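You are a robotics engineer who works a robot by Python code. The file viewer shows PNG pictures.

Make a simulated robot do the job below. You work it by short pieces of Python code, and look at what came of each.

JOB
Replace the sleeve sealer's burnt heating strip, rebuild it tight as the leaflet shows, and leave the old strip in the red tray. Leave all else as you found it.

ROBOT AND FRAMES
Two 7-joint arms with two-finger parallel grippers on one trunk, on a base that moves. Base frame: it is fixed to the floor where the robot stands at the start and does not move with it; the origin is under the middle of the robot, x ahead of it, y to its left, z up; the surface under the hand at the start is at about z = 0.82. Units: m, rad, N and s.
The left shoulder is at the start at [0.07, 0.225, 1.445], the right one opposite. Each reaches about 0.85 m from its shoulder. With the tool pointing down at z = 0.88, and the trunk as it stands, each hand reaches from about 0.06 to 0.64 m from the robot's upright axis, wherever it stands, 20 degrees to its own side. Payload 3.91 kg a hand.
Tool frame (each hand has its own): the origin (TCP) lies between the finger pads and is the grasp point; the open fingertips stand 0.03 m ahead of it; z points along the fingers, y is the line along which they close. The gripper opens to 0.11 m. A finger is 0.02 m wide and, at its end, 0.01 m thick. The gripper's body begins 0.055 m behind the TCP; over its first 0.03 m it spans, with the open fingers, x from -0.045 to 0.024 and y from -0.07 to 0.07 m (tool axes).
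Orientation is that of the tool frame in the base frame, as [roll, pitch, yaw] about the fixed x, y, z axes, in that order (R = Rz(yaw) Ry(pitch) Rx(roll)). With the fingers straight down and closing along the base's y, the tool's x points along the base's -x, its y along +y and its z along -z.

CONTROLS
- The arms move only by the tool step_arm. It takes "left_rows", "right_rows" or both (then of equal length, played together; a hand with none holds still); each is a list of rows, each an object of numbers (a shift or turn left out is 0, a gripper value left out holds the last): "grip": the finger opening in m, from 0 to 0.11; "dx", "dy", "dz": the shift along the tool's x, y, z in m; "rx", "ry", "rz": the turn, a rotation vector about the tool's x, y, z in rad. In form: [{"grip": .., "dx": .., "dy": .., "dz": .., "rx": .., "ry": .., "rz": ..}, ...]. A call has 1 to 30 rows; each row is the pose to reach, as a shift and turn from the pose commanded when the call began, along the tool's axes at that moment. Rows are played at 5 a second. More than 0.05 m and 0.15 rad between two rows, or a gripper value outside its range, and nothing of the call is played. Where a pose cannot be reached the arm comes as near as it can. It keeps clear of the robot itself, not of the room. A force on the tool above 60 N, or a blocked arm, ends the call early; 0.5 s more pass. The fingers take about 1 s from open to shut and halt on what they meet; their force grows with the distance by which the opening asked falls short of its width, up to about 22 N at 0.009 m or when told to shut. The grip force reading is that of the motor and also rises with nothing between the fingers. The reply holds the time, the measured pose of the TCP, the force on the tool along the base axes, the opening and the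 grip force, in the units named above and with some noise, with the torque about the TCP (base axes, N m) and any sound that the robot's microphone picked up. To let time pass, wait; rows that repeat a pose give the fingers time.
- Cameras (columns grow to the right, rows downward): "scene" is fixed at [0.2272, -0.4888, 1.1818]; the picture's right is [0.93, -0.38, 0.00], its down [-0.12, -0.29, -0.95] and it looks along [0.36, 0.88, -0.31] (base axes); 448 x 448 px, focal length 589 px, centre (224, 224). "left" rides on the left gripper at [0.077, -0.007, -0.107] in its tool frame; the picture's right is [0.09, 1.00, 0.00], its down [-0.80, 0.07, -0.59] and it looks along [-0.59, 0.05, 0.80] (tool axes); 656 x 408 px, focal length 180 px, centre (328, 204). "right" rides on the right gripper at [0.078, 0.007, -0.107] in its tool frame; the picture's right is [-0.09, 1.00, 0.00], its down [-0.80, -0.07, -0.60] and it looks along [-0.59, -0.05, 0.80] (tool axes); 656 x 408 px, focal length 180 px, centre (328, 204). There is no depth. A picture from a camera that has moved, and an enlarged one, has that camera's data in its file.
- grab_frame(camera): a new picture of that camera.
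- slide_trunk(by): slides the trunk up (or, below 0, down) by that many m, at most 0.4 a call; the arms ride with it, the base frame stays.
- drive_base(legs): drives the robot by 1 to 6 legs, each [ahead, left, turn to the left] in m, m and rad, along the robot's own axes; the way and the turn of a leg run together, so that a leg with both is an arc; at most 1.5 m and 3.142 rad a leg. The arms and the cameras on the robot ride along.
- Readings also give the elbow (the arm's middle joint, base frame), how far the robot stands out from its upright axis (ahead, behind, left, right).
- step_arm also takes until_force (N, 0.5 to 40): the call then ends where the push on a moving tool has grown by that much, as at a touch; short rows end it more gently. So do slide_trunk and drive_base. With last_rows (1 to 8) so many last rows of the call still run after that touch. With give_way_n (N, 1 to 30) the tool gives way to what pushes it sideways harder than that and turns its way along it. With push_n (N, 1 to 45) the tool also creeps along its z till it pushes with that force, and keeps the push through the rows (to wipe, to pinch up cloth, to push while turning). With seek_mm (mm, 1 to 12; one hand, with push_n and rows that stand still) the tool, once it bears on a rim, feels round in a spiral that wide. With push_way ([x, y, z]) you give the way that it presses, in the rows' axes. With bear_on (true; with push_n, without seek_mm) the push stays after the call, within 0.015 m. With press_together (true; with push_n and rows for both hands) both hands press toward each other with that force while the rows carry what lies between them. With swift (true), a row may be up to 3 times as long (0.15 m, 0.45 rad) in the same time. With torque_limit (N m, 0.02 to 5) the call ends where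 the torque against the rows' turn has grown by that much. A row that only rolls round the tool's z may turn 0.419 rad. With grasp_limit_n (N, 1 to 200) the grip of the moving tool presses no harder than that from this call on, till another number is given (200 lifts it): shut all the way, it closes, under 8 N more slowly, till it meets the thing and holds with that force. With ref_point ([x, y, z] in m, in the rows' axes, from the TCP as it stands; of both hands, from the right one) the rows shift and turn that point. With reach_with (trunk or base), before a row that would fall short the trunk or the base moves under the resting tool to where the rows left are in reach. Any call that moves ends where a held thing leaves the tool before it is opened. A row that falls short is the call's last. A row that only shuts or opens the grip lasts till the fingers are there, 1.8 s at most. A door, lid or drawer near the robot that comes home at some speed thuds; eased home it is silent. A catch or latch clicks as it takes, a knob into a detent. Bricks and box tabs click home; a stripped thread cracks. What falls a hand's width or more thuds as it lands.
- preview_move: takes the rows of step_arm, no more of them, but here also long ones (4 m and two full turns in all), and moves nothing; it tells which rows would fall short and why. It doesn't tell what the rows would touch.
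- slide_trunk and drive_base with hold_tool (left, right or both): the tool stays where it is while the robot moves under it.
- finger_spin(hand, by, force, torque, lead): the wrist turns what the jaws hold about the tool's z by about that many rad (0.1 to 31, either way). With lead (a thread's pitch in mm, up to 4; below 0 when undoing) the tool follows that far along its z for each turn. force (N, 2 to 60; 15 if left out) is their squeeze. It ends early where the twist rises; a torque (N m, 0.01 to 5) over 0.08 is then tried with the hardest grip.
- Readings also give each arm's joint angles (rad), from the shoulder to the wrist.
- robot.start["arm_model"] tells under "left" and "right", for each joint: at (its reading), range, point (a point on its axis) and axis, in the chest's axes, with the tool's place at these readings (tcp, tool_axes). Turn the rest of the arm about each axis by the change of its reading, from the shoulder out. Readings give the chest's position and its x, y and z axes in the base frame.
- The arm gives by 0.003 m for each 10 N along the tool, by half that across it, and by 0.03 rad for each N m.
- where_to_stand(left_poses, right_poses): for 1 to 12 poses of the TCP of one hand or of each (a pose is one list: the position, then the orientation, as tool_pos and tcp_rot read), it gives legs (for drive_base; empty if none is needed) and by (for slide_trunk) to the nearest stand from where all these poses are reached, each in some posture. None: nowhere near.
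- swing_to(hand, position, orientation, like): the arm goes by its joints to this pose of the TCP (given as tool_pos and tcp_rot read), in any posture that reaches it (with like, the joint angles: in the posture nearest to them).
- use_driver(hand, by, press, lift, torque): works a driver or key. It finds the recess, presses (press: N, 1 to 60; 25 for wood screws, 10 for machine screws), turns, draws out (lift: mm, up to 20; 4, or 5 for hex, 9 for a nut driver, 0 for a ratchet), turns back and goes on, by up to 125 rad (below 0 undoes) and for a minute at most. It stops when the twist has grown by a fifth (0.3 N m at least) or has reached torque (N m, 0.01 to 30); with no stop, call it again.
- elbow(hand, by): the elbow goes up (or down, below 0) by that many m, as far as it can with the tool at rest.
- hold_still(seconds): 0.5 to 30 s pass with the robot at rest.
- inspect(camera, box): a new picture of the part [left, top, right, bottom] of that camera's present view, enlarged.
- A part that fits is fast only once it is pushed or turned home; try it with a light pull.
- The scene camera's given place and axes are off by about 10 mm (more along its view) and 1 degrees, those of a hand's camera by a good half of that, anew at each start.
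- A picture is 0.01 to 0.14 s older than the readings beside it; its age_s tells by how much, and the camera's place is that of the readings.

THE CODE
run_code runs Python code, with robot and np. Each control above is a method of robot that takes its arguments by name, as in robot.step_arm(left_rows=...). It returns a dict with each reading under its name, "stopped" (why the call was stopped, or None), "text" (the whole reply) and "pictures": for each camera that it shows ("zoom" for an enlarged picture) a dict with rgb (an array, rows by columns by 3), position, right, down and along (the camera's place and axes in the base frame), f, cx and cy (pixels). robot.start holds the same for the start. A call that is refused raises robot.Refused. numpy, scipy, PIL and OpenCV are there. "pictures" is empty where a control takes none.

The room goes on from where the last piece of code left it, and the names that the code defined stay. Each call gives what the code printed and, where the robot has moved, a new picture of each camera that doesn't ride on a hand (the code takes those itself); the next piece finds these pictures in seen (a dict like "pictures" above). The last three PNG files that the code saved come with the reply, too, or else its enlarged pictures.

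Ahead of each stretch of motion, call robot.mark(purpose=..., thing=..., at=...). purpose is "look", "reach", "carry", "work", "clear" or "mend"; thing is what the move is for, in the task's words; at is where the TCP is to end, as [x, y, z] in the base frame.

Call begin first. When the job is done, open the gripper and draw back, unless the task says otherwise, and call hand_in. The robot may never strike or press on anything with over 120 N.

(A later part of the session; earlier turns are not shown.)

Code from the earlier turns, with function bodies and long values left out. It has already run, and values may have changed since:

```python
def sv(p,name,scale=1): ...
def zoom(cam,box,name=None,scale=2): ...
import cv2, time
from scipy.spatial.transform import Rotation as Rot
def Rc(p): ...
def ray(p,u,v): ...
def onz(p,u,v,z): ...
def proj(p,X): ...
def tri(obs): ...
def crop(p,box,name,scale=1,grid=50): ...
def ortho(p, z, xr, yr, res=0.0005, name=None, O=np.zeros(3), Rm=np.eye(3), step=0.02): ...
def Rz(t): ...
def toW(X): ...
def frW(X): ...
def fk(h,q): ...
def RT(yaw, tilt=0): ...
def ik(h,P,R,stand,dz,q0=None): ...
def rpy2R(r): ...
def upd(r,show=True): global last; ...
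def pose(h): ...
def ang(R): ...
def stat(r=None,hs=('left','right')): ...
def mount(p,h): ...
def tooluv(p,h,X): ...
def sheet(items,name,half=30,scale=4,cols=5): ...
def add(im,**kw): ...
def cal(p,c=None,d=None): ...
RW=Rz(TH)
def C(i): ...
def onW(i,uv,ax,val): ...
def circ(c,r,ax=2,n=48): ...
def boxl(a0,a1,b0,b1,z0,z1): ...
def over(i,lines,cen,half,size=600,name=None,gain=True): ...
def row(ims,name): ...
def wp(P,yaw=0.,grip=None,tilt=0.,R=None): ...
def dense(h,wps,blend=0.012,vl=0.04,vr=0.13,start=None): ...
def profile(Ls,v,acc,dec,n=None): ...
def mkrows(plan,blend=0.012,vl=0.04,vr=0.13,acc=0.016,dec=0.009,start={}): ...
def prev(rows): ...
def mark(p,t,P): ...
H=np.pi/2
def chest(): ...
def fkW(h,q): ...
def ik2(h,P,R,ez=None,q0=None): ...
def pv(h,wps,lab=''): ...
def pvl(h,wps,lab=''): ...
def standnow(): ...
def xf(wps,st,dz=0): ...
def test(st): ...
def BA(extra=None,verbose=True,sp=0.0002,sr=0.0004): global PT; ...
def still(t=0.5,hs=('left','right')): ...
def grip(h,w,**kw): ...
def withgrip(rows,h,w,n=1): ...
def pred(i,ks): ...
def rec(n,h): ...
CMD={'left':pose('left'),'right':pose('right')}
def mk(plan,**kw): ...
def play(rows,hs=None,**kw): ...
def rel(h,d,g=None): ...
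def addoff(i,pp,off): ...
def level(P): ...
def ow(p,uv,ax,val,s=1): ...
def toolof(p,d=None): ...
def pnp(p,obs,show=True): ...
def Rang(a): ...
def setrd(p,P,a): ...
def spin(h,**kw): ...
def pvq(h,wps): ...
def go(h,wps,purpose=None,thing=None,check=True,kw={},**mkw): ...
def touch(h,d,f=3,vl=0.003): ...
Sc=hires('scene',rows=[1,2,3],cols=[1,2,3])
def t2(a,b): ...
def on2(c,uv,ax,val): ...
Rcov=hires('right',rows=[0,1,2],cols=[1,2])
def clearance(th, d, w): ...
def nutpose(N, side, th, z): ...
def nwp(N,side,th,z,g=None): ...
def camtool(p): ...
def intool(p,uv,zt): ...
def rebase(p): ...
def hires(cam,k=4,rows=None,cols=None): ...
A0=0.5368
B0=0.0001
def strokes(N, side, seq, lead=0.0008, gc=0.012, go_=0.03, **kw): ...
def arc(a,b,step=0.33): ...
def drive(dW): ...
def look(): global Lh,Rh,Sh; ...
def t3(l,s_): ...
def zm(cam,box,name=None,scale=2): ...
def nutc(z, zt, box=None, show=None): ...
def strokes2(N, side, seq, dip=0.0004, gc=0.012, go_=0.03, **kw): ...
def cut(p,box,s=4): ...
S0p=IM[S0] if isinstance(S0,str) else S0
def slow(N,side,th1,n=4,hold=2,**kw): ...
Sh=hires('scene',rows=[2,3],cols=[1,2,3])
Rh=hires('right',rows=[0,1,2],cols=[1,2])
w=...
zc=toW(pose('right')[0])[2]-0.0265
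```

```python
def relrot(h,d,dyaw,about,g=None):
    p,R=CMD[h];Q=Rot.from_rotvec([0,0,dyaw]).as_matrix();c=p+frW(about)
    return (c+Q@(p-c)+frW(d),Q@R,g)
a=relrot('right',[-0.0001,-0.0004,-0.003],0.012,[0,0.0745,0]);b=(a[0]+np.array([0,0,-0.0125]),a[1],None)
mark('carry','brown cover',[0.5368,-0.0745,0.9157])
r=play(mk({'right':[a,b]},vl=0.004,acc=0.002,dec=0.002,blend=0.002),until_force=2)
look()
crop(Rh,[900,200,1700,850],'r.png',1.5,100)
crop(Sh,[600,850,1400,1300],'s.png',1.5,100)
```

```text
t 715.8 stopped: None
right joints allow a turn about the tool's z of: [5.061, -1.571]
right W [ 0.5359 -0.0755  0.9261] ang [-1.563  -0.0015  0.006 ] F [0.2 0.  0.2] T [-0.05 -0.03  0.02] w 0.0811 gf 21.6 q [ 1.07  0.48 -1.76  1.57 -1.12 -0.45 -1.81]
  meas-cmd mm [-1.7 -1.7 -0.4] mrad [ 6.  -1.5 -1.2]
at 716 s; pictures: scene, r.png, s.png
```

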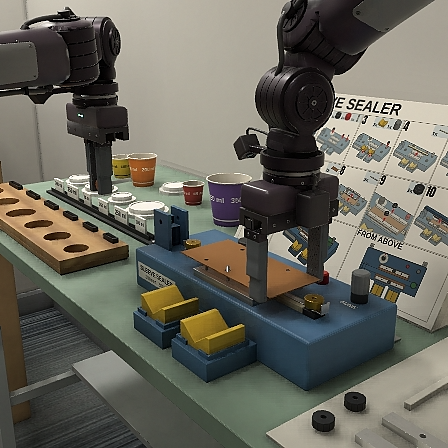

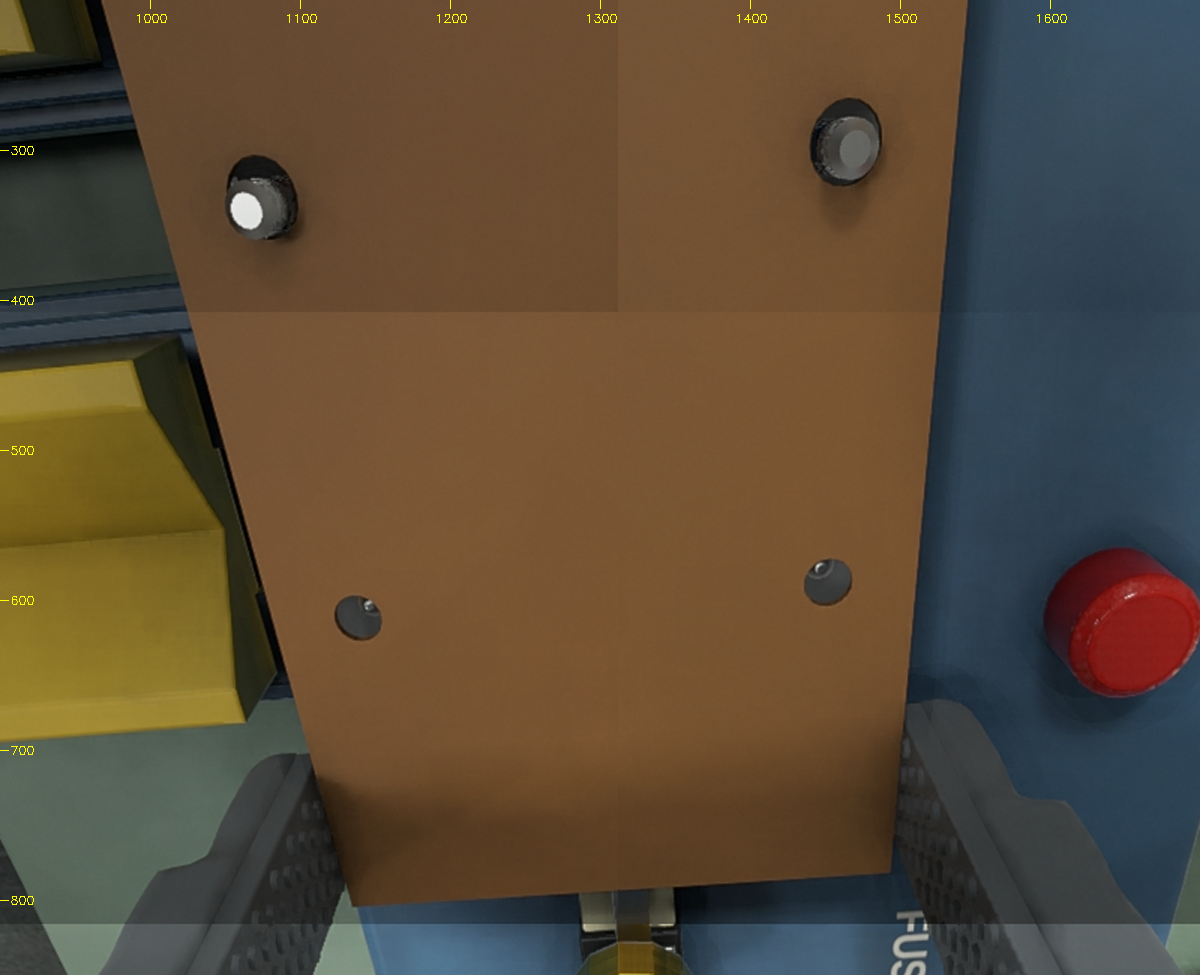

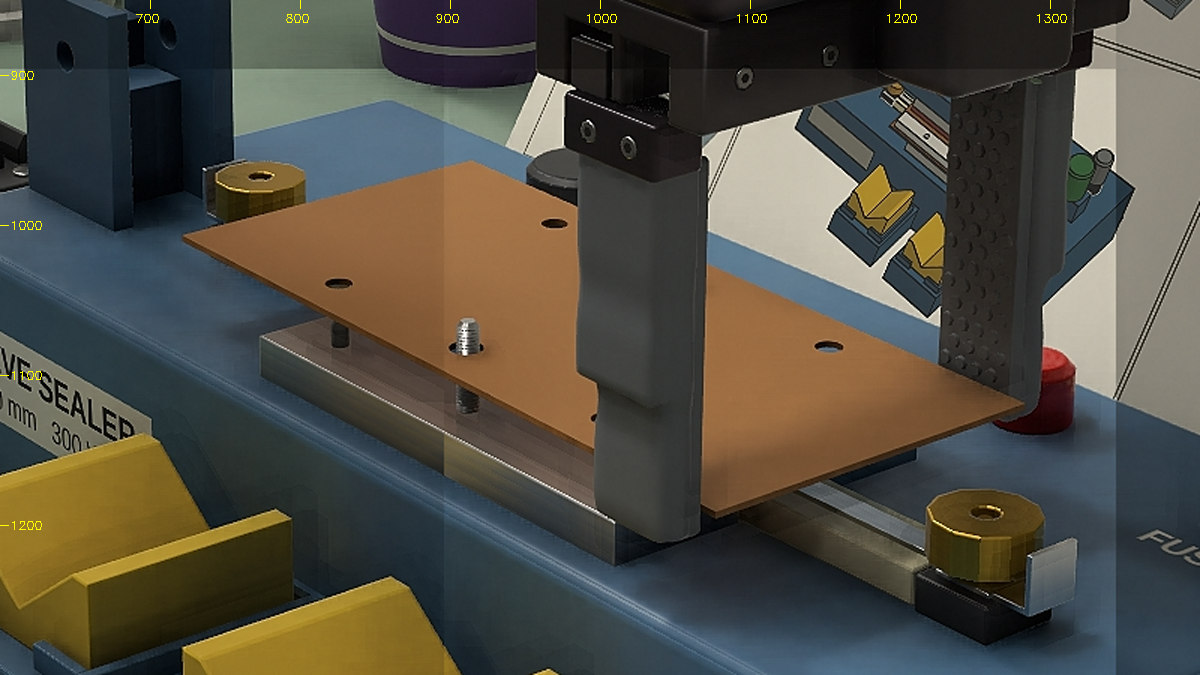

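```python
r=play(mk({'right':[rel('right',[0.0002,-0.0004,-0.002]),rel('right',[0.0002,-0.0004,-0.0106])]},vl=0.003,acc=0.002,dec=0.002,blend=0.001),until_force=2.5)
look()
crop(Rh,[900,200,1700,850],'r.png',1.2,100)
row([cut(p,[680,930,1330,1250],1.4) for p in (Sc,Sh)],'s.png')
```

```text
t 717.8 stopped: None
right joints allow a turn about the tool's z of: [6.283, -1.571]
right W [ 0.5362 -0.0759  0.9161] ang [-1.563  -0.0015  0.006 ] F [0.6 1.  0. ] T [-0.01 -0.01 -0.01] w 0.0811 gf 21.6 q [ 1.05  0.47 -1.77  1.54 -1.1  -0.45 -1.84]
  meas-cmd mm [-1.6 -1.7  0.2] mrad [ 6.  -1.5 -1.2]
at 718 s; pictures: scene, r.png, s.png
```

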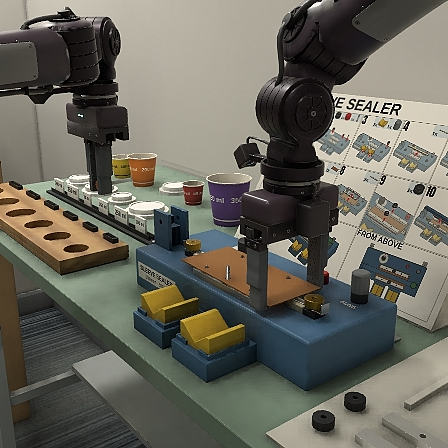

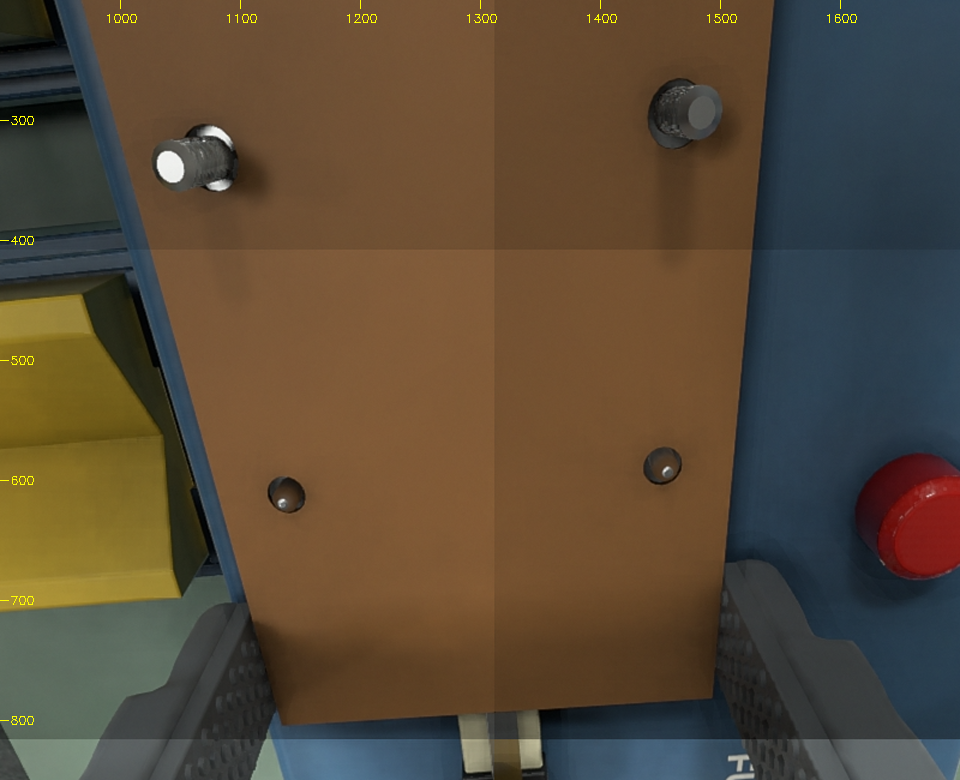

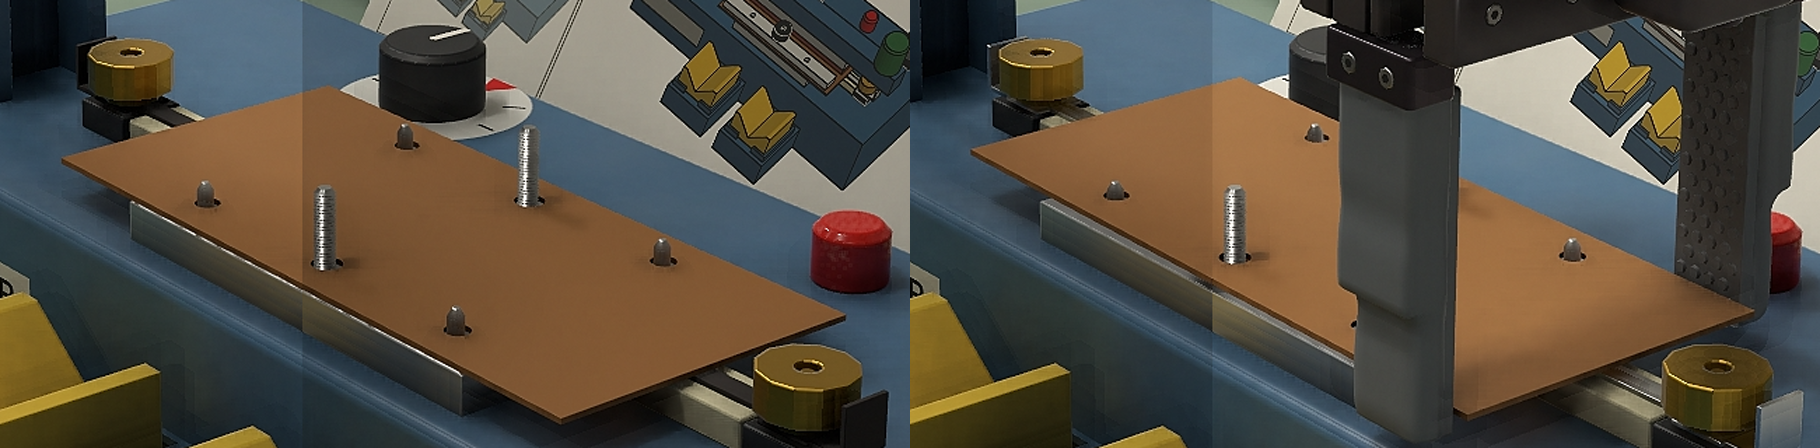

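```python
play({'right_rows':[{'dz':0.0012}]})
mark('clear','brown cover',[0.536,-0.08,0.945])
grip('right',0.092)
CMD['right']=pose('right')
w=[wp([0.5362,-0.076,0.940],-H,0.092),wp([0.530,-0.115,0.955],-H,0.062),wp([0.515,-0.20,0.945],-H,0.030),wp([0.5109,-0.322,0.905],-H,0.028),wp([0.5109,-0.3294,0.872],-H,0.028)]
go('right',w,'reach','clamp bar (rear)')
Rh=hires('right',rows=[0,1,2],cols=[1,2])
ortho(C(Rh),0.8295,(0.45,0.54),(-0.43,-0.25),0.00015,'o.png',Rm=RW,step=0.01);
Sh=hires('scene',rows=[2,3],cols=[1,2,3]);row([cut(p,[680,930,1330,1250],1.4) for p in (Sc,Sh)],'s.png')
```

```text
t 718.6 stopped: None
right joints allow a turn about the tool's z of: [6.283, -1.571]
right W [ 0.5375 -0.0764  0.9148] ang [-1.563  -0.0015  0.006 ] F [0.8 0.1 0.9] T [-0.01  0.05  0.  ] w 0.0811 gf 22.3 q [ 1.05  0.47 -1.78  1.54 -1.09 -0.45 -1.84]
  meas-cmd mm [-0.3 -2.2  0.1] mrad [ 6.  -1.5 -1.2]
t 719.6 stopped: None
right joints allow a turn about the tool's z of: [6.283, -1.571]
right W [ 0.5374 -0.0765  0.9143] ang [-1.554  -0.0005  0.006 ] F [0.4 0.3 0.4] T [0.02 0.04 0.  ] w 0.0922 gf 0.0 q [ 1.05  0.47 -1.78  1.54 -1.09 -0.45 -1.85]
  meas-cmd mm [-0.4 -2.3 -0.4] mrad [ 6.  -0.5  7.8]
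t 722.8 stopped: None
right joints allow a turn about the tool's z of: [5.585, -0.698]
right W [ 0.5099 -0.3285  0.8723] ang [-1.572  -0.0036 -0.004 ] F [-0.2 -0.5  0.2] T [ 0.02 -0.05  0.02] w 0.0285 gf 0.1 q [ 0.93  1.14 -1.95  1.77 -0.64 -0.42 -2.37]
  meas-cmd mm [-1.   0.9  0.3] mrad [-4.  -3.6 -1.2]
at 723 s; pictures: scene, o.png, s.png
```

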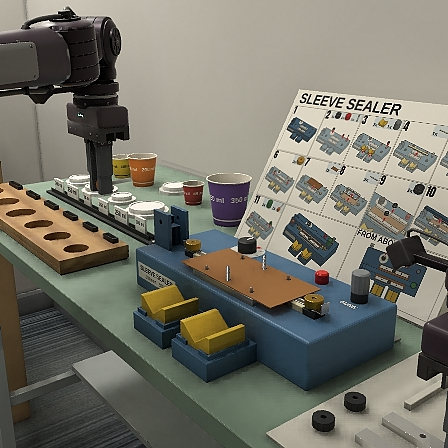

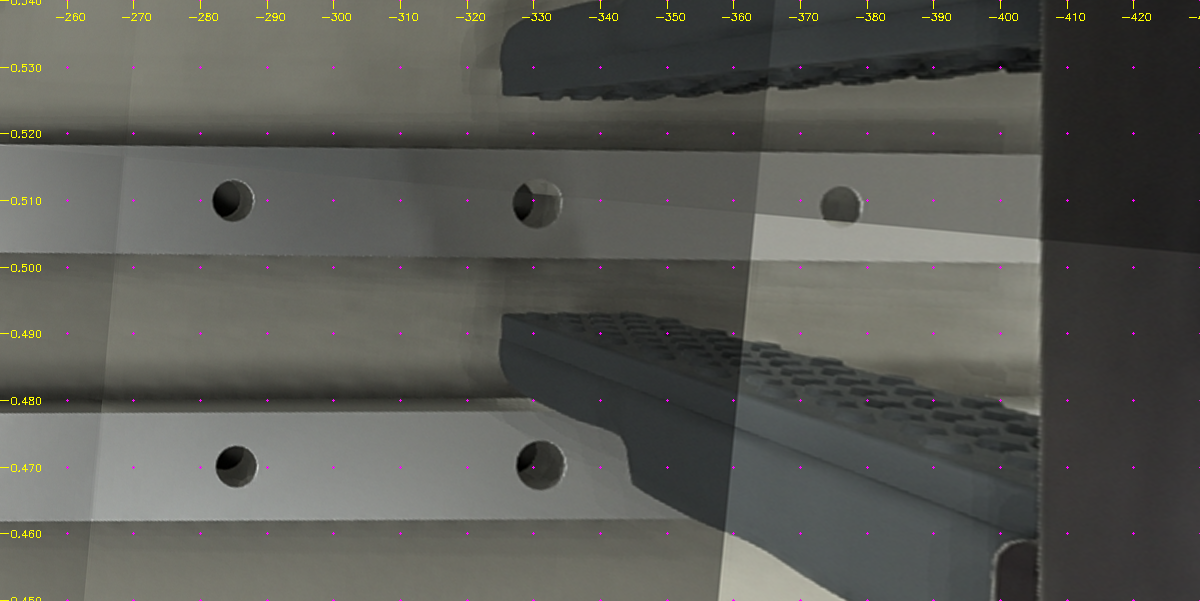

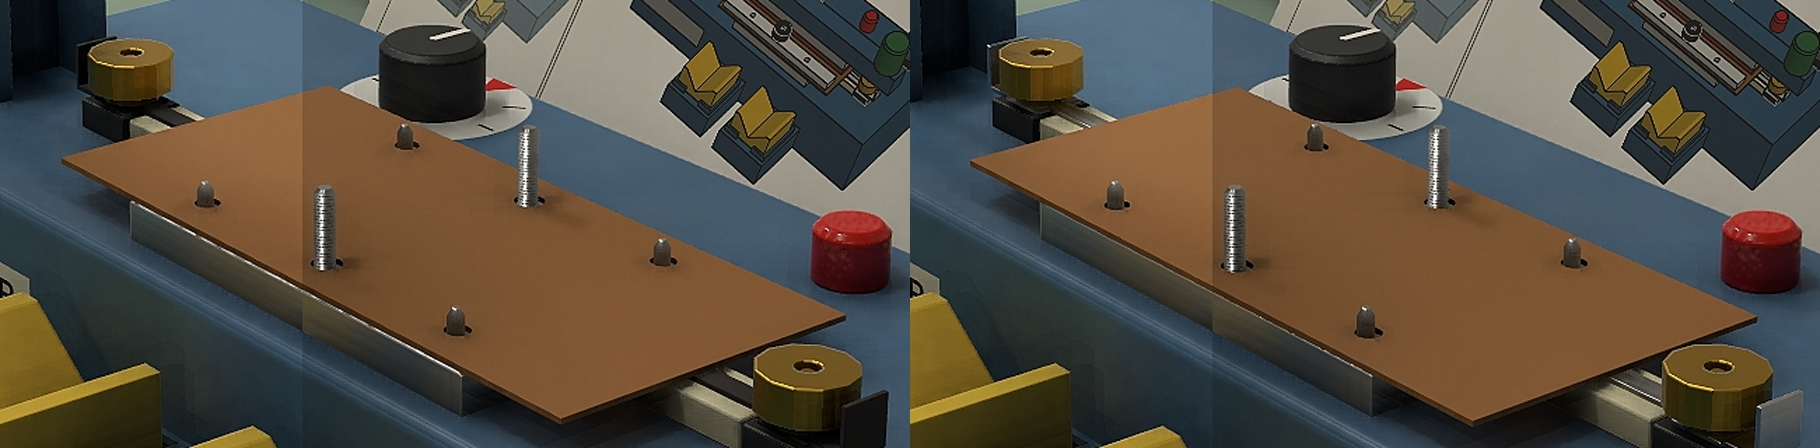

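```python
CMD['right']=pose('right')
go('right',[wp([0.5096,-0.3305,0.8548],-H-0.008,0.028)],'reach','clamp bar (rear)')
grip('right',0.0)
rec('barBpick','right')
Rp=hires('right',rows=[0,1,2],cols=[1,2])
ortho(C(Rp),0.8295,(0.48,0.54),(-0.43,-0.25),0.00015,'o.png',Rm=RW,step=0.01);
CMD['right']=pose('right');p=toW(CMD['right'][0])
w=[wp([p[0],p[1],0.90],-H),wp([0.525,-0.29,0.958],-H),wp([0.555,-0.08,0.962],-H),wp([A0+0.03,B0,0.960],-H),wp([A0+0.03,B0,0.9455],-H)]
go('right',w,'carry','clamp bar (rear)',vl=0.035,acc=0.012)
look()
crop(Rh,[1000,0,1700,1000],'r.png',1,100)
row([cut(Sh,[780,880,1380,1230],1.6),cut(Lh,[150,650,750,1000],1.6)],'s.png')
```

```text
t 723.7 stopped: None
right joints allow a turn about the tool's z of: [6.283, -0.698]
right W [ 0.5097 -0.3298  0.8542] ang [-1.583   0.0046  0.0021] F [-0.2 -0.7 -0.4] T [ 0.02 -0.04  0.01] w 0.0285 gf 0.0 q [ 0.9   1.1  -1.95  1.71 -0.6  -0.39 -2.38]
  meas-cmd mm [ 0.1  0.7 -0.6] mrad [ 2.   4.6 -4.2]
t 724.5 stopped: None
right joints allow a turn about the tool's z of: [6.283, -0.698]
right W [ 0.5098 -0.3301  0.8546] ang [-1.583   0.0046  0.0021] F [-0.2  0.6  0.4] T [-0.01  0.01  0.03] w 0.0156 gf 21.5 q [ 0.9   1.1  -1.95  1.71 -0.61 -0.39 -2.38]
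  meas-cmd mm [ 0.2  0.4 -0.2] mrad [ 2.   4.6 -4.2]
rec barBpick [ 0.5098 -0.3301  0.8546] [-1.583   0.0046  0.0021]
t 728.4 stopped: None
right joints allow a turn about the tool's z of: [5.061, -1.745]
right W [ 0.5663 -0.0011  0.9461] ang [-1.573  -0.0036  0.001 ] F [-0.5 -0.1 -0.5] T [-0.01 -0.01 -0.02] w 0.0156 gf 21.5 q [ 1.15  0.24 -1.74  1.33 -1.2  -0.34 -1.78]
  meas-cmd mm [-0.5 -1.2  0.6] mrad [ 1.  -3.6 -2.2]
at 729 s; pictures: scene, o.png, r.png, s.png
```

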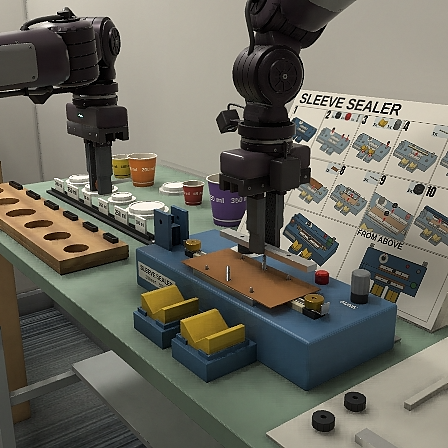

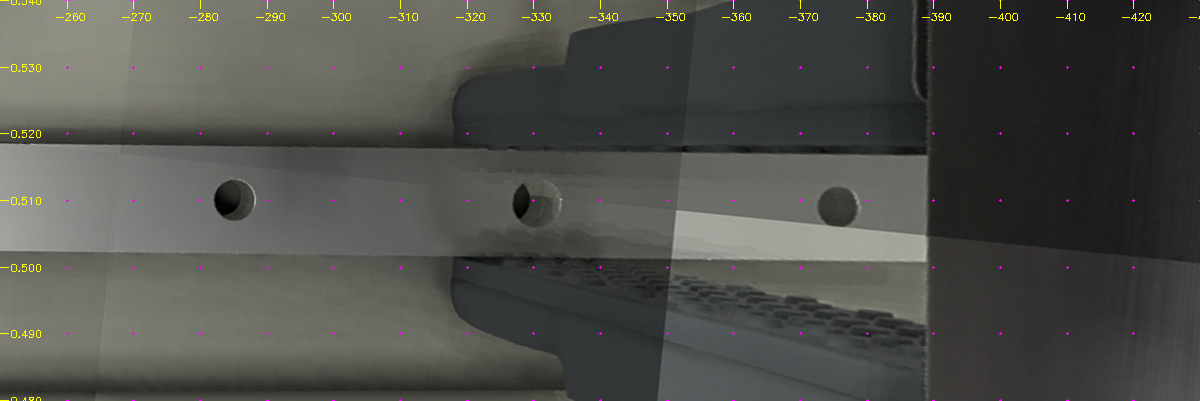

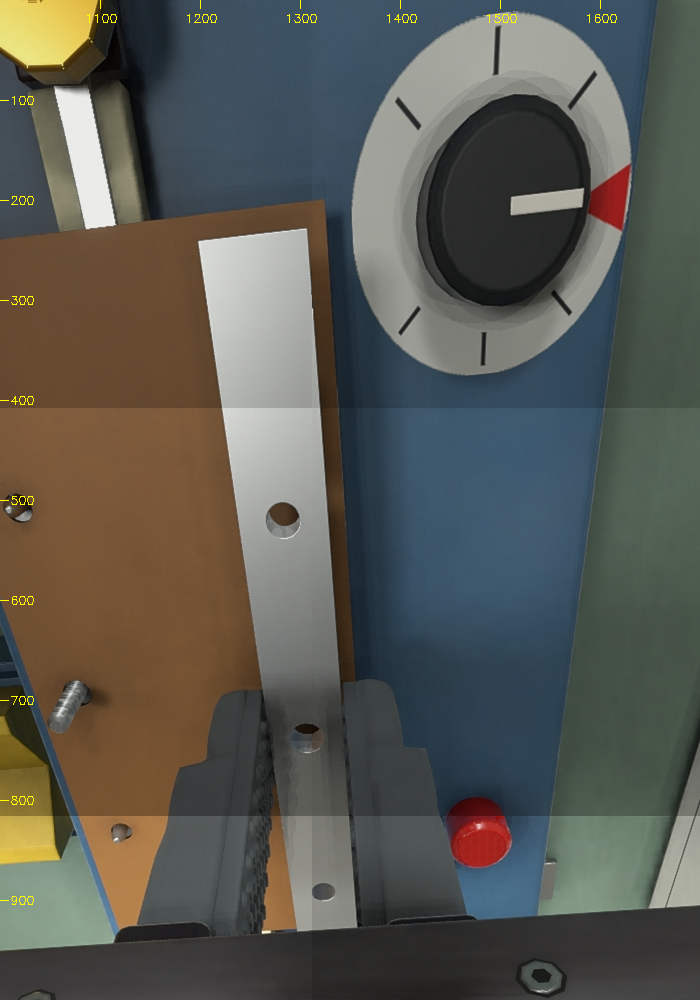

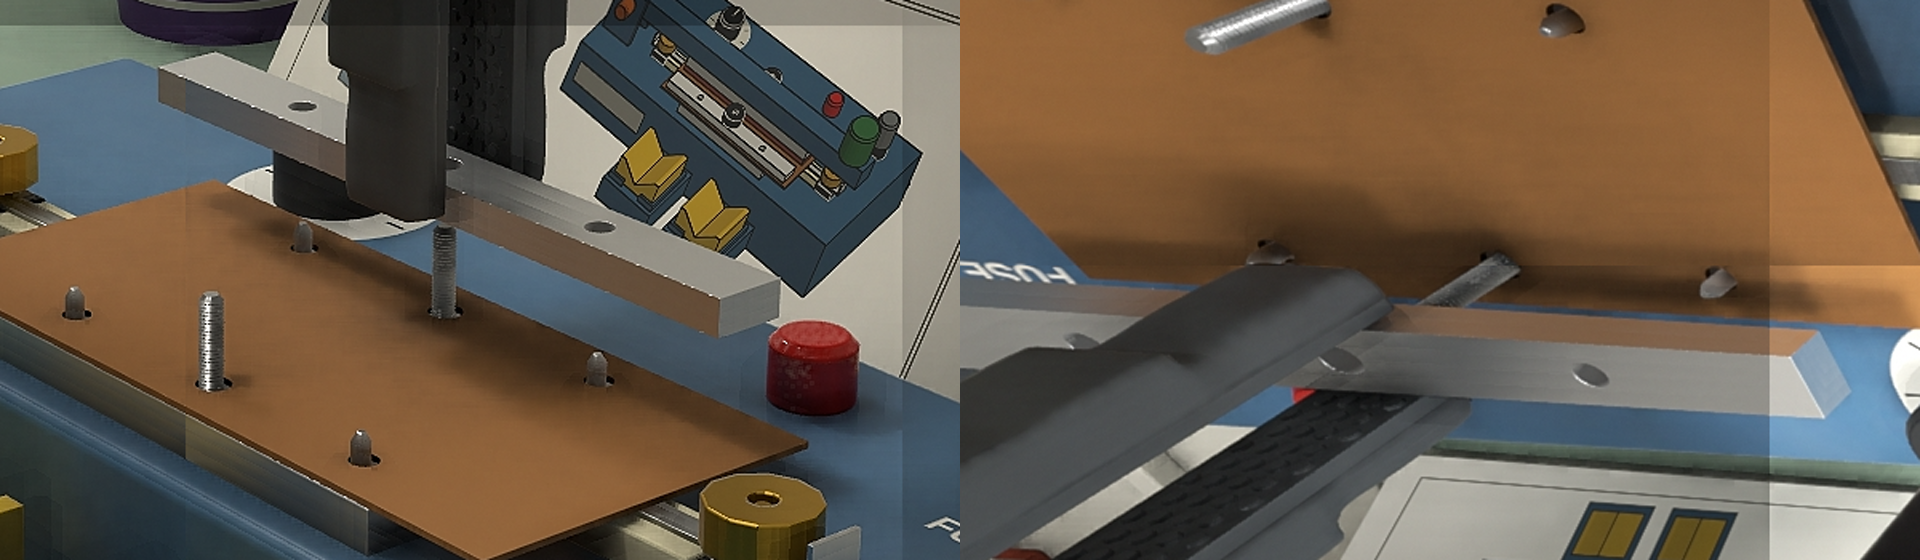

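```python
zc=toW(pose('right')[0])[2]-0.0251
for n,uv in dict(L=(1283,520),M=(1308,738),R=(1323,891.5)).items(): print(n,onW(Rh,uv,2,zc))
print('front stud top',onW(Rh,(1058,725),2,0.908))
print(t3((150+(1591-960)/1.6,650+374/1.6),(780+302/1.6,880+106/1.6)))
print(t3((150+(1341-960)/1.6,650+361/1.6),(780+446/1.6,880+162/1.6)))
```

```text
L [0.5664 0.0438 0.9209]
M [ 0.5666 -0.0015  0.9209]
R [ 0.5661 -0.0466  0.9209]
front stud top [ 0.5078 -0.0001  0.908 ]
(array([0.5663, 0.045 , 0.9219]), [0.2, 0.2])
(array([ 0.5666, -0.0001,  0.9222]), [0.2, 0.2])
at 729 s; pictures: none, as the robot has not moved
```

```python
mark('carry','clamp bar (rear)',[A0+0.03,B0,0.9224])
r=play(mk({'right':[rel('right',[0.0002,0.0008,-0.003]),rel('right',[0.0002,0.0008,-0.0245])]},vl=0.004,acc=0.002,dec=0.002,blend=0.001),until_force=3)
look()
row([cut(Sh,[780,880,1380,1230],1.6),cut(Rh,[1000,550,1600,900],1.6)],'s.png')
```

```text
t 730.8 stopped: None
right joints allow a turn about the tool's z of: [6.283, -1.571]
right W [ 0.5663 -0.0005  0.9232] ang [-1.573  -0.0036  0.003 ] F [-0.6  0.6 -0.2] T [ 0.07 -0.02  0.01] w 0.0156 gf 22.5 q [ 1.11  0.22 -1.77  1.26 -1.14 -0.34 -1.82]
  meas-cmd mm [-0.7 -1.4  2.2] mrad [ 3.  -3.6 -2.2]
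at 731 s; pictures: scene, s.png
```

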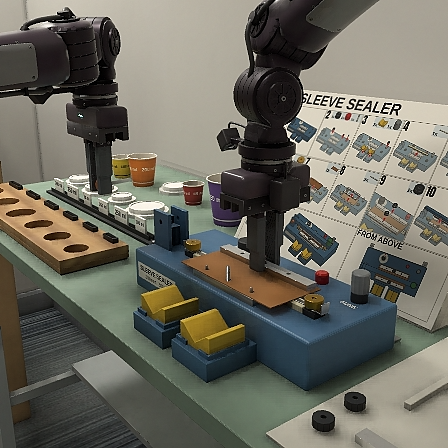

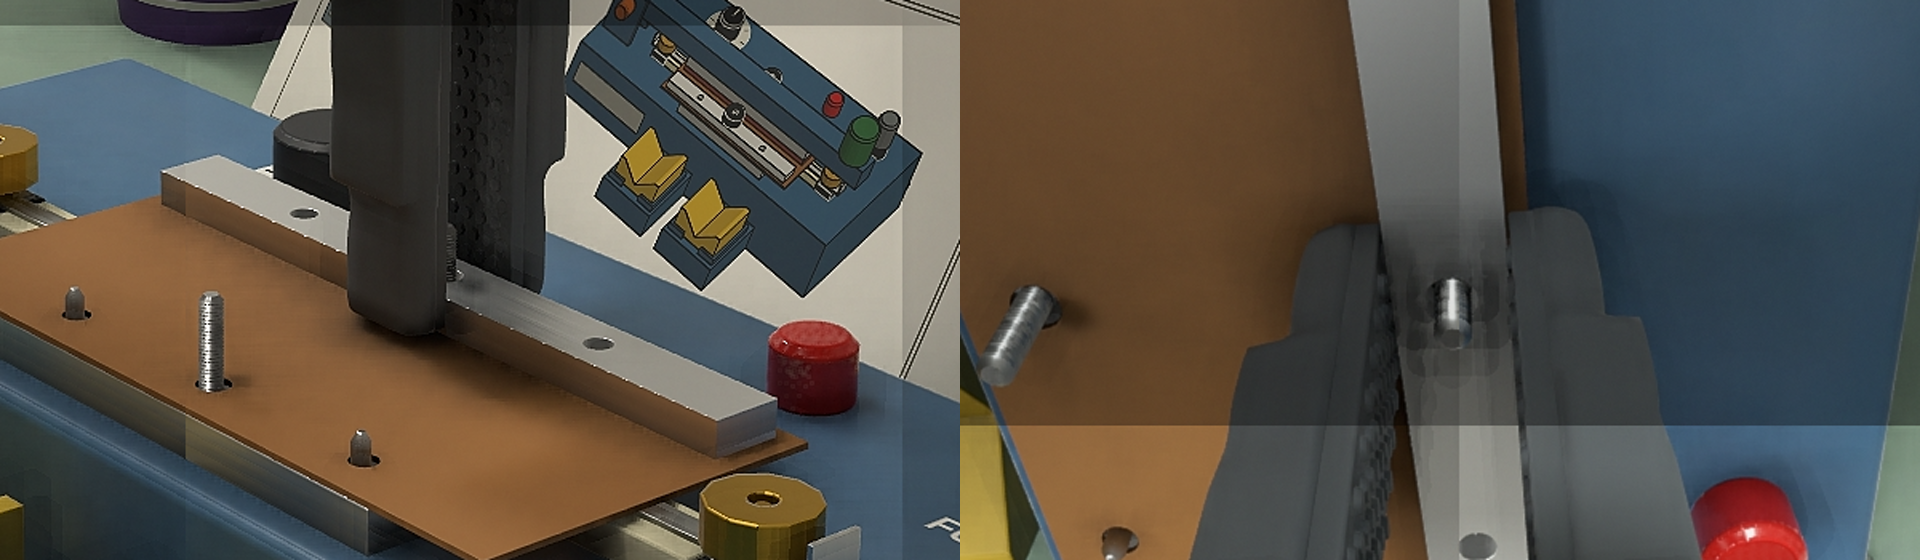

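```python
r=play({'right_rows':[{'dz':0.0015}]},until_force=3)
mark('clear','clamp bar (rear)',[0.566,0,0.95])
grip('right',0.028)
CMD['right']=pose('right');p=toW(CMD['right'][0])
w=[wp([p[0],p[1],0.951],-H,0.028),wp([0.50,-0.20,0.945],-H,0.028),wp([0.4703,-0.323,0.905],-H,0.028),wp([0.4703,-0.331,0.872],-H,0.028)]
go('right',w,'reach','clamp bar (front)')
Rh=hires('right',rows=[0,1,2],cols=[1,2])
ortho(C(Rh),0.8295,(0.44,0.50),(-0.43,-0.25),0.00015,'o.png',Rm=RW,step=0.01);
Sh=hires('scene',rows=[2,3],cols=[1,2,3]);row([cut(p,[680,930,1330,1250],1.4) for p in (S0p,Sh)],'s.png')
```

```text
t 732.2 stopped: stopped in row 1 (right hand): the force on the tool changed by as much as was asked; the commanded pose now lies on the row's line, as far along as the tool got
right joints allow a turn about the tool's z of: [6.283, -1.571] | stopped in row 1 (right hand): the force on the tool changed by as much as was asked; the commanded pose now lies on the row's line, as far along as the tool got
right W [ 0.5668 -0.0007  0.9232] ang [-1.573  -0.0016  0.001 ] F [ 0.2 -0.1 -0.7] T [ 0.    0.04 -0.01] w 0.0156 gf 21.4 q [ 1.11  0.22 -1.77  1.26 -1.14 -0.34 -1.83]
  meas-cmd mm [0. 0. 0.] mrad [0. 0. 0.]
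t 733.0 stopped: None
right joints allow a turn about the tool's z of: [6.283, -1.571]
right W [0.5659 0.0001 0.9236] ang [-1.573  -0.0016  0.001 ] F [ 0.2  0.7 -0.2] T [ 0.01 -0.   -0.02] w 0.0274 gf 0.1 q [ 1.11  0.21 -1.77  1.26 -1.14 -0.34 -1.82]
  meas-cmd mm [-0.8  0.7  0.4] mrad [0. 0. 0.]
t 737.0 stopped: None
right joints allow a turn about the tool's z of: [5.585, -0.698]
right W [ 0.4711 -0.3312  0.8716] ang [-1.573  -0.0016  0.001 ] F [ 0.2 -0.5  1.2] T [-0.   -0.01  0.  ] w 0.0274 gf 0.0 q [ 0.91  1.18 -2.    1.86 -0.57 -0.48 -2.37]
  meas-cmd mm [ 0.8 -0.2 -0.4] mrad [ 1.  -1.6 -2.2]
at 737 s; pictures: scene, o.png, s.png
```

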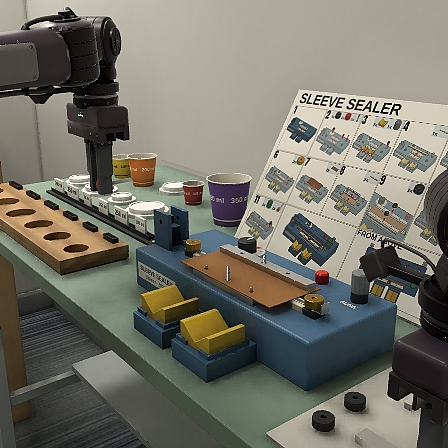

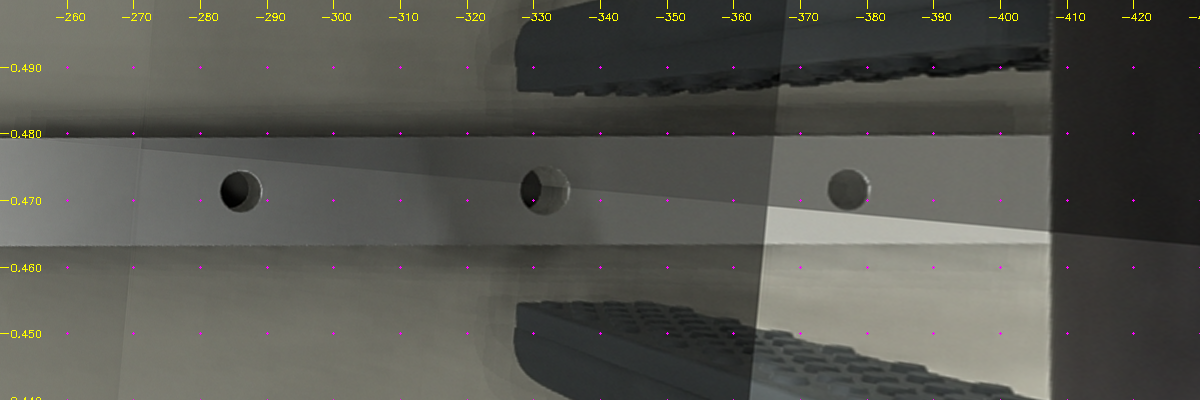

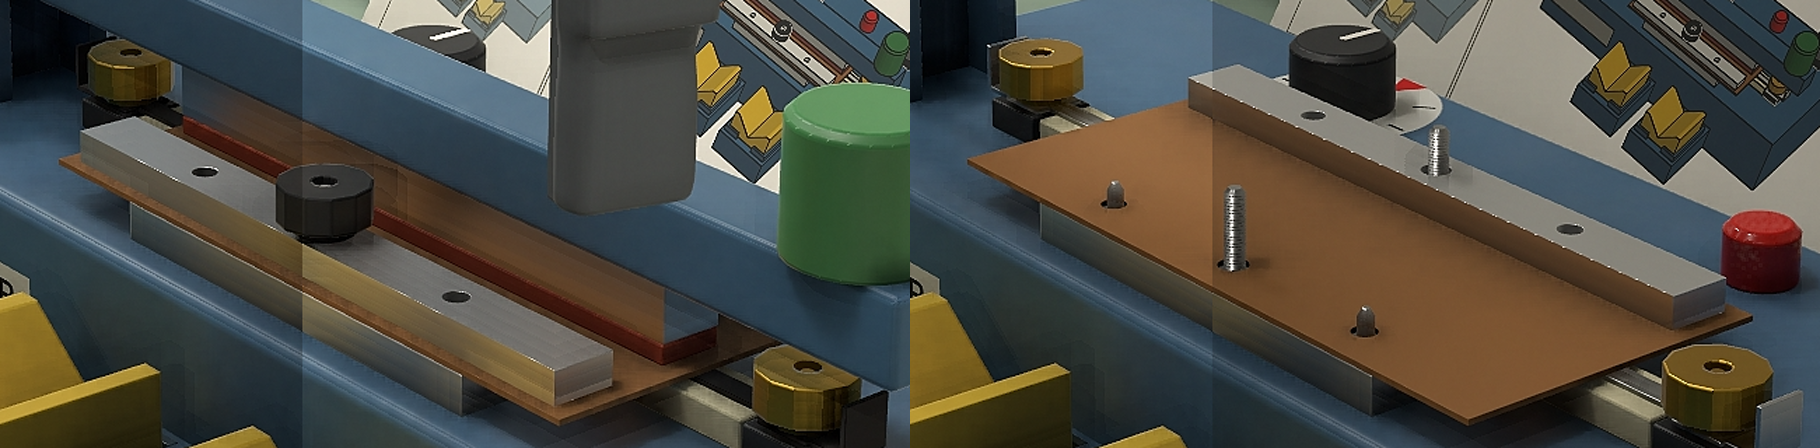

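```python
CMD['right']=pose('right')
go('right',[wp([0.4713,-0.3317,0.8548],-H+0.002,0.028)],'reach','clamp bar (front)')
grip('right',0.0)
rec('barFpick','right');zpick=toW(pose('right')[0])[2]
CMD['right']=pose('right');p=toW(CMD['right'][0])
w=[wp([p[0],p[1],0.90],-H),wp([0.48,-0.29,0.955],-H),wp([0.503,-0.08,0.960],-H),wp([A0-0.03,B0+0.0005,0.958],-H),wp([A0-0.03,B0+0.0005,0.9455],-H)]
go('right',w,'carry','clamp bar (front)',vl=0.035,acc=0.012)
look()
crop(Rh,[1000,200,1700,1000],'r.png',1,100)
row([cut(Sh,[680,880,1280,1280],1.6),cut(Lh,[50,500,650,900],1.6)],'s.png')
```

```text
t 737.8 stopped: None
right joints allow a turn about the tool's z of: [5.585, -0.698]
right W [ 0.4718 -0.3311  0.8547] ang [-1.563  -0.0006  0.    ] F [0.1 0.1 0.5] T [-0.06 -0.03  0.02] w 0.0275 gf 0.0 q [ 0.88  1.14 -2.01  1.8  -0.53 -0.47 -2.39]
  meas-cmd mm [ 0.5  0.6 -0.1] mrad [ 0.  -0.6  5.8]
t 738.6 stopped: None
right joints allow a turn about the tool's z of: [5.585, -0.698]
right W [ 0.4721 -0.3308  0.855 ] ang [-1.563   0.0016  0.002 ] F [1.  0.  0.2] T [ 0.01  0.01 -0.03] w 0.0156 gf 22.1 q [ 0.92  1.13 -2.06  1.8  -0.52 -0.46 -2.38]
  meas-cmd mm [0.8 0.9 0.2] mrad [2.  1.6 5.8]
rec barFpick [ 0.4721 -0.3308  0.855 ] [-1.563   0.0016  0.002 ]
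t 742.6 stopped: None
right joints allow a turn about the tool's z of: [4.712, -1.92]
right W [ 0.5059 -0.0004  0.9442] ang [-1.571  -0.0016 -0.004 ] F [-0.2 -0.4 -0.3] T [-0.01 -0.01  0.02] w 0.0156 gf 21.8 q [ 1.1   0.23 -1.76  1.48 -1.23 -0.43 -1.63]
  meas-cmd mm [-0.9 -1.  -1.3] mrad [-4.  -1.6 -0.2]
at 743 s; pictures: scene, r.png, s.png
```

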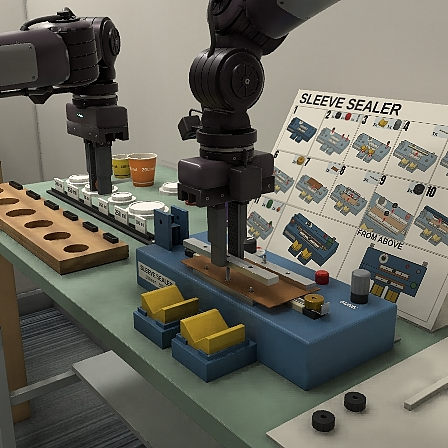

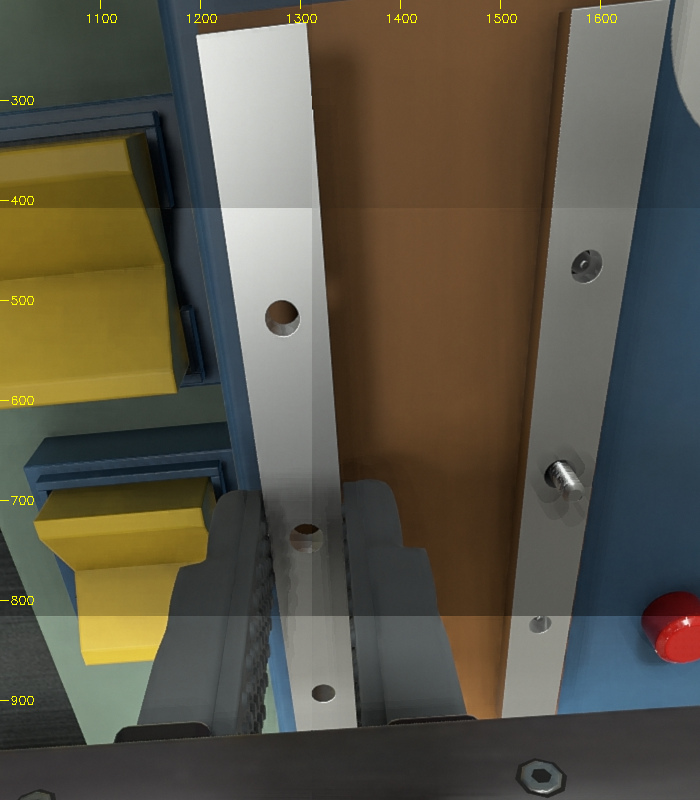

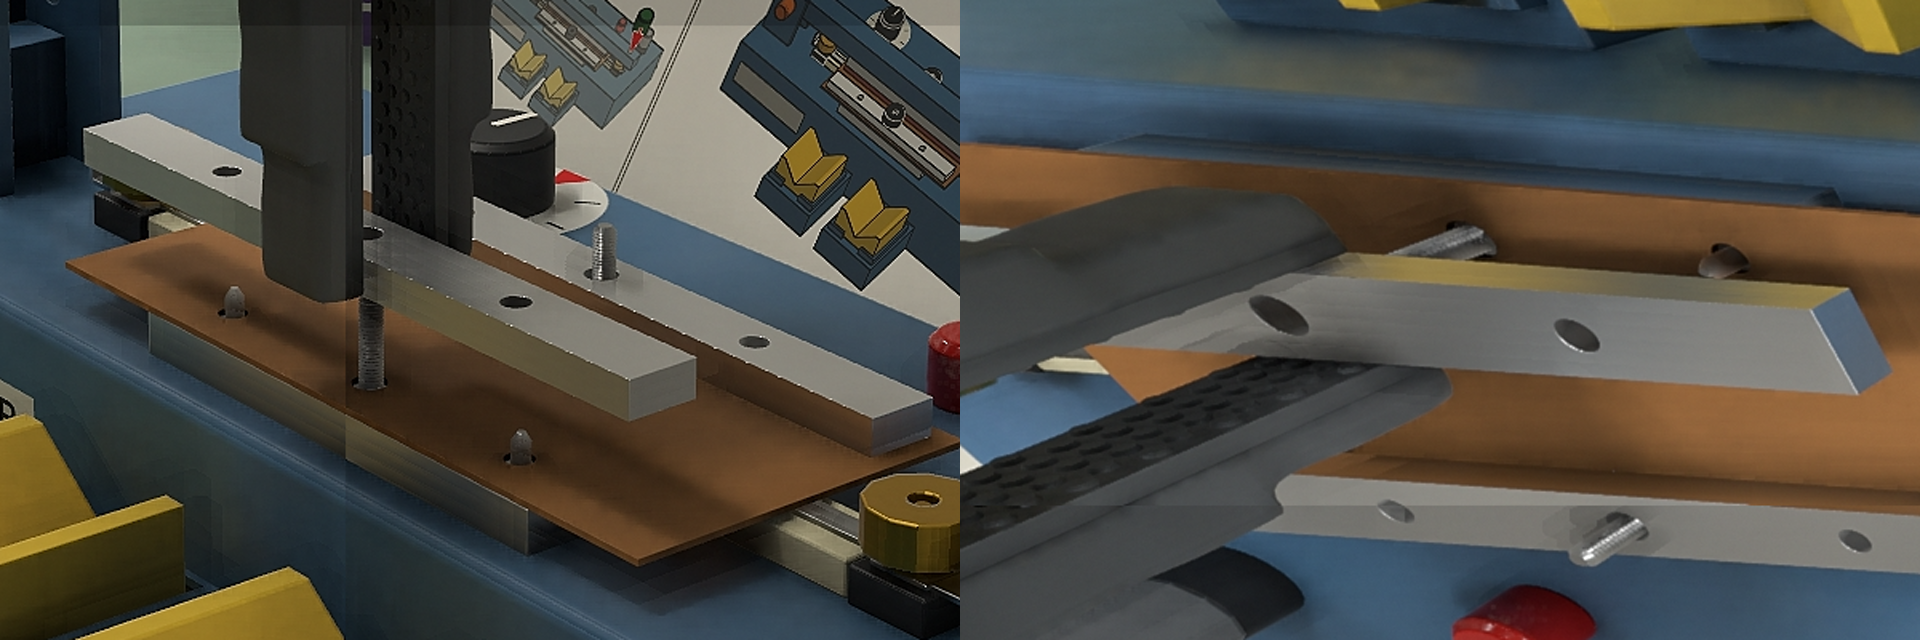

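```python
zc=toW(pose('right')[0])[2]-0.0255
for n,uv in dict(L=(1282.5,518),M=(1306.5,738),R=(1323,893)).items(): print(n,onW(Rh,uv,2,zc))
print('rear bar holes',onW(Rh,(1586,466),2,0.8976),onW(Rh,(1540,824),2,0.8976),'stud',onW(Rh,(1574,693),2,0.908))
print(t3((50+(1577-960)/1.6,500+335/1.6),(680+228/1.6,880+171/1.6)))
print(t3((50+(1279-960)/1.6,500+315/1.6),(680+368/1.6,880+233.5/1.6)))
print('pin',t3((50+(1703-960)/1.6,500+270/1.6),(680+233/1.6,880+287/1.6)))
```

```text
L [0.5058 0.0449 0.9188]
M [ 0.5058 -0.001   0.9188]
R [ 0.5057 -0.047   0.9188]
rear bar holes [0.5661 0.044  0.8976] [ 0.566  -0.0465  0.8976] stud [ 0.5664 -0.0012  0.908 ]
(array([0.5068, 0.0473, 0.9197]), [0.1, 0.1])
(array([0.507 , 0.0019, 0.9198]), [0.2, 0.2])
pin (array([0.5068, 0.0459, 0.895 ]), [0.0, 0.0])
at 743 s; pictures: none, as the robot has not moved
```

```python
mark('carry','clamp bar (front)',[A0-0.03,B0,0.9228])
r=play(mk({'right':[rel('right',[0.0002,-0.0005,-0.002]),rel('right',[0.0002,-0.0005,-0.024])]},vl=0.004,acc=0.002,dec=0.002,blend=0.001),until_force=3)
look()
row([cut(Sh,[680,930,1280,1280],1.6),cut(Rh,[1000,450,1600,800],1.6)],'s.png')
```

```text
t 745.4 stopped: stopped in row 8 (right hand): the force on the tool changed by as much as was asked; the commanded pose now lies on the row's line, as far along as the tool got
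right joints allow a turn about the tool's z of: [6.283, -1.745] | stopped in row 8 (right hand): the force on the tool changed by as much as was asked; the commanded pose now lies on the row's line, as far along as the tool got
right W [ 0.5076 -0.0005  0.922 ] ang [-1.571  -0.0016 -0.002 ] F [-0.2  0.9  0. ] T [ 0.04 -0.01 -0.04] w 0.0156 gf 22.4 q [ 1.07  0.22 -1.79  1.42 -1.17 -0.44 -1.68]
  meas-cmd mm [0. 0. 0.] mrad [0. 0. 0.]
at 746 s; pictures: scene, s.png
```

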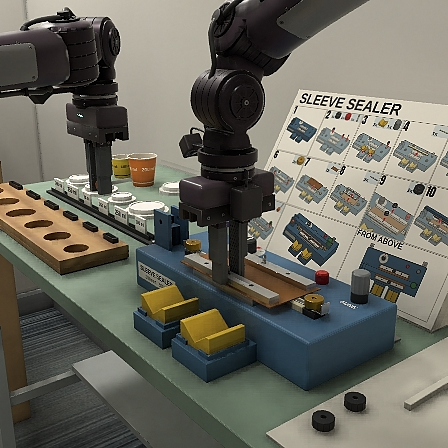

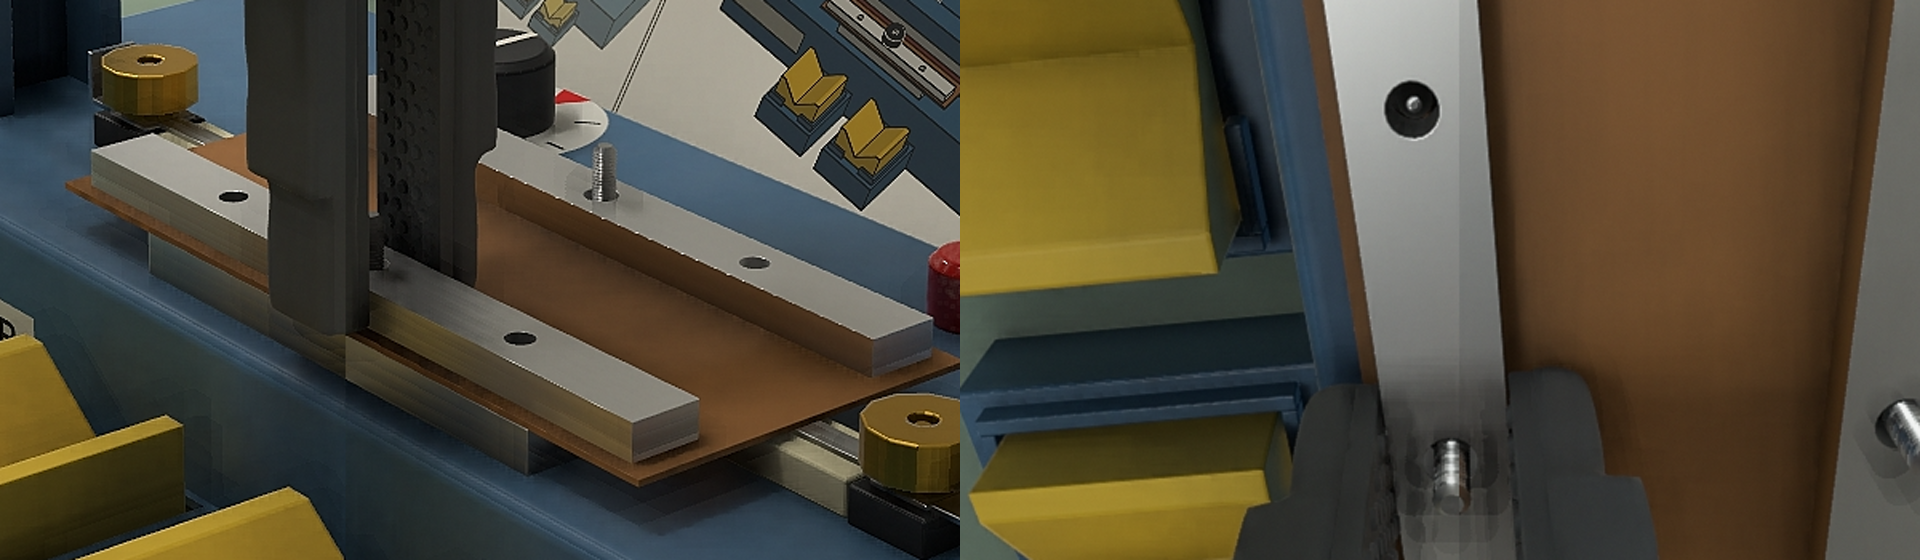

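```python
mark('clear','clamp bar (front)',[0.507,0,0.95])
grip('right',0.028)
CMD['right']=pose('right');p=toW(CMD['right'][0])
w=[wp([p[0],p[1],0.951],-H,0.030),wp([0.504,-0.195,0.945],-H,0.032),wp([0.5038,-0.2113,0.915],-H,0.032),wp([0.5038,-0.2113,0.8548],-H,0.032)]
go('right',w,'reach','black nut (rear)')
zr=zm('right',[275,140,385,208],'r.png',2)
Sh=hires('scene',rows=[2,3],cols=[1,2,3]);row([cut(p,[680,930,1330,1250],1.4) for p in (S0p,Sh)],'s.png')
```

```text
t 746.6 stopped: None
right joints allow a turn about the tool's z of: [6.283, -1.745]
right W [ 0.5056 -0.0004  0.9209] ang [-1.571  -0.0016 -0.004 ] F [-0.2 -0.4  0.7] T [-0.01 -0.05 -0.02] w 0.0277 gf 0.2 q [ 1.07  0.22 -1.79  1.42 -1.17 -0.44 -1.68]
  meas-cmd mm [-2.   0.1 -1.1] mrad [-2.  0.  0.]
t 749.4 stopped: None
right joints allow a turn about the tool's z of: [6.283, -1.222]
right W [ 0.5054 -0.2124  0.8556] ang [-1.571   0.0006 -0.004 ] F [ 0.6  0.8 -0.7] T [0.02 0.03 0.01] w 0.0326 gf 0.0 q [ 0.95  0.8  -1.93  1.68 -0.78 -0.5  -2.1 ]
  meas-cmd mm [ 1.6 -1.1  0.8] mrad [-4.   0.6 -0.2]
at 749 s; pictures: scene, r.png, s.png
```

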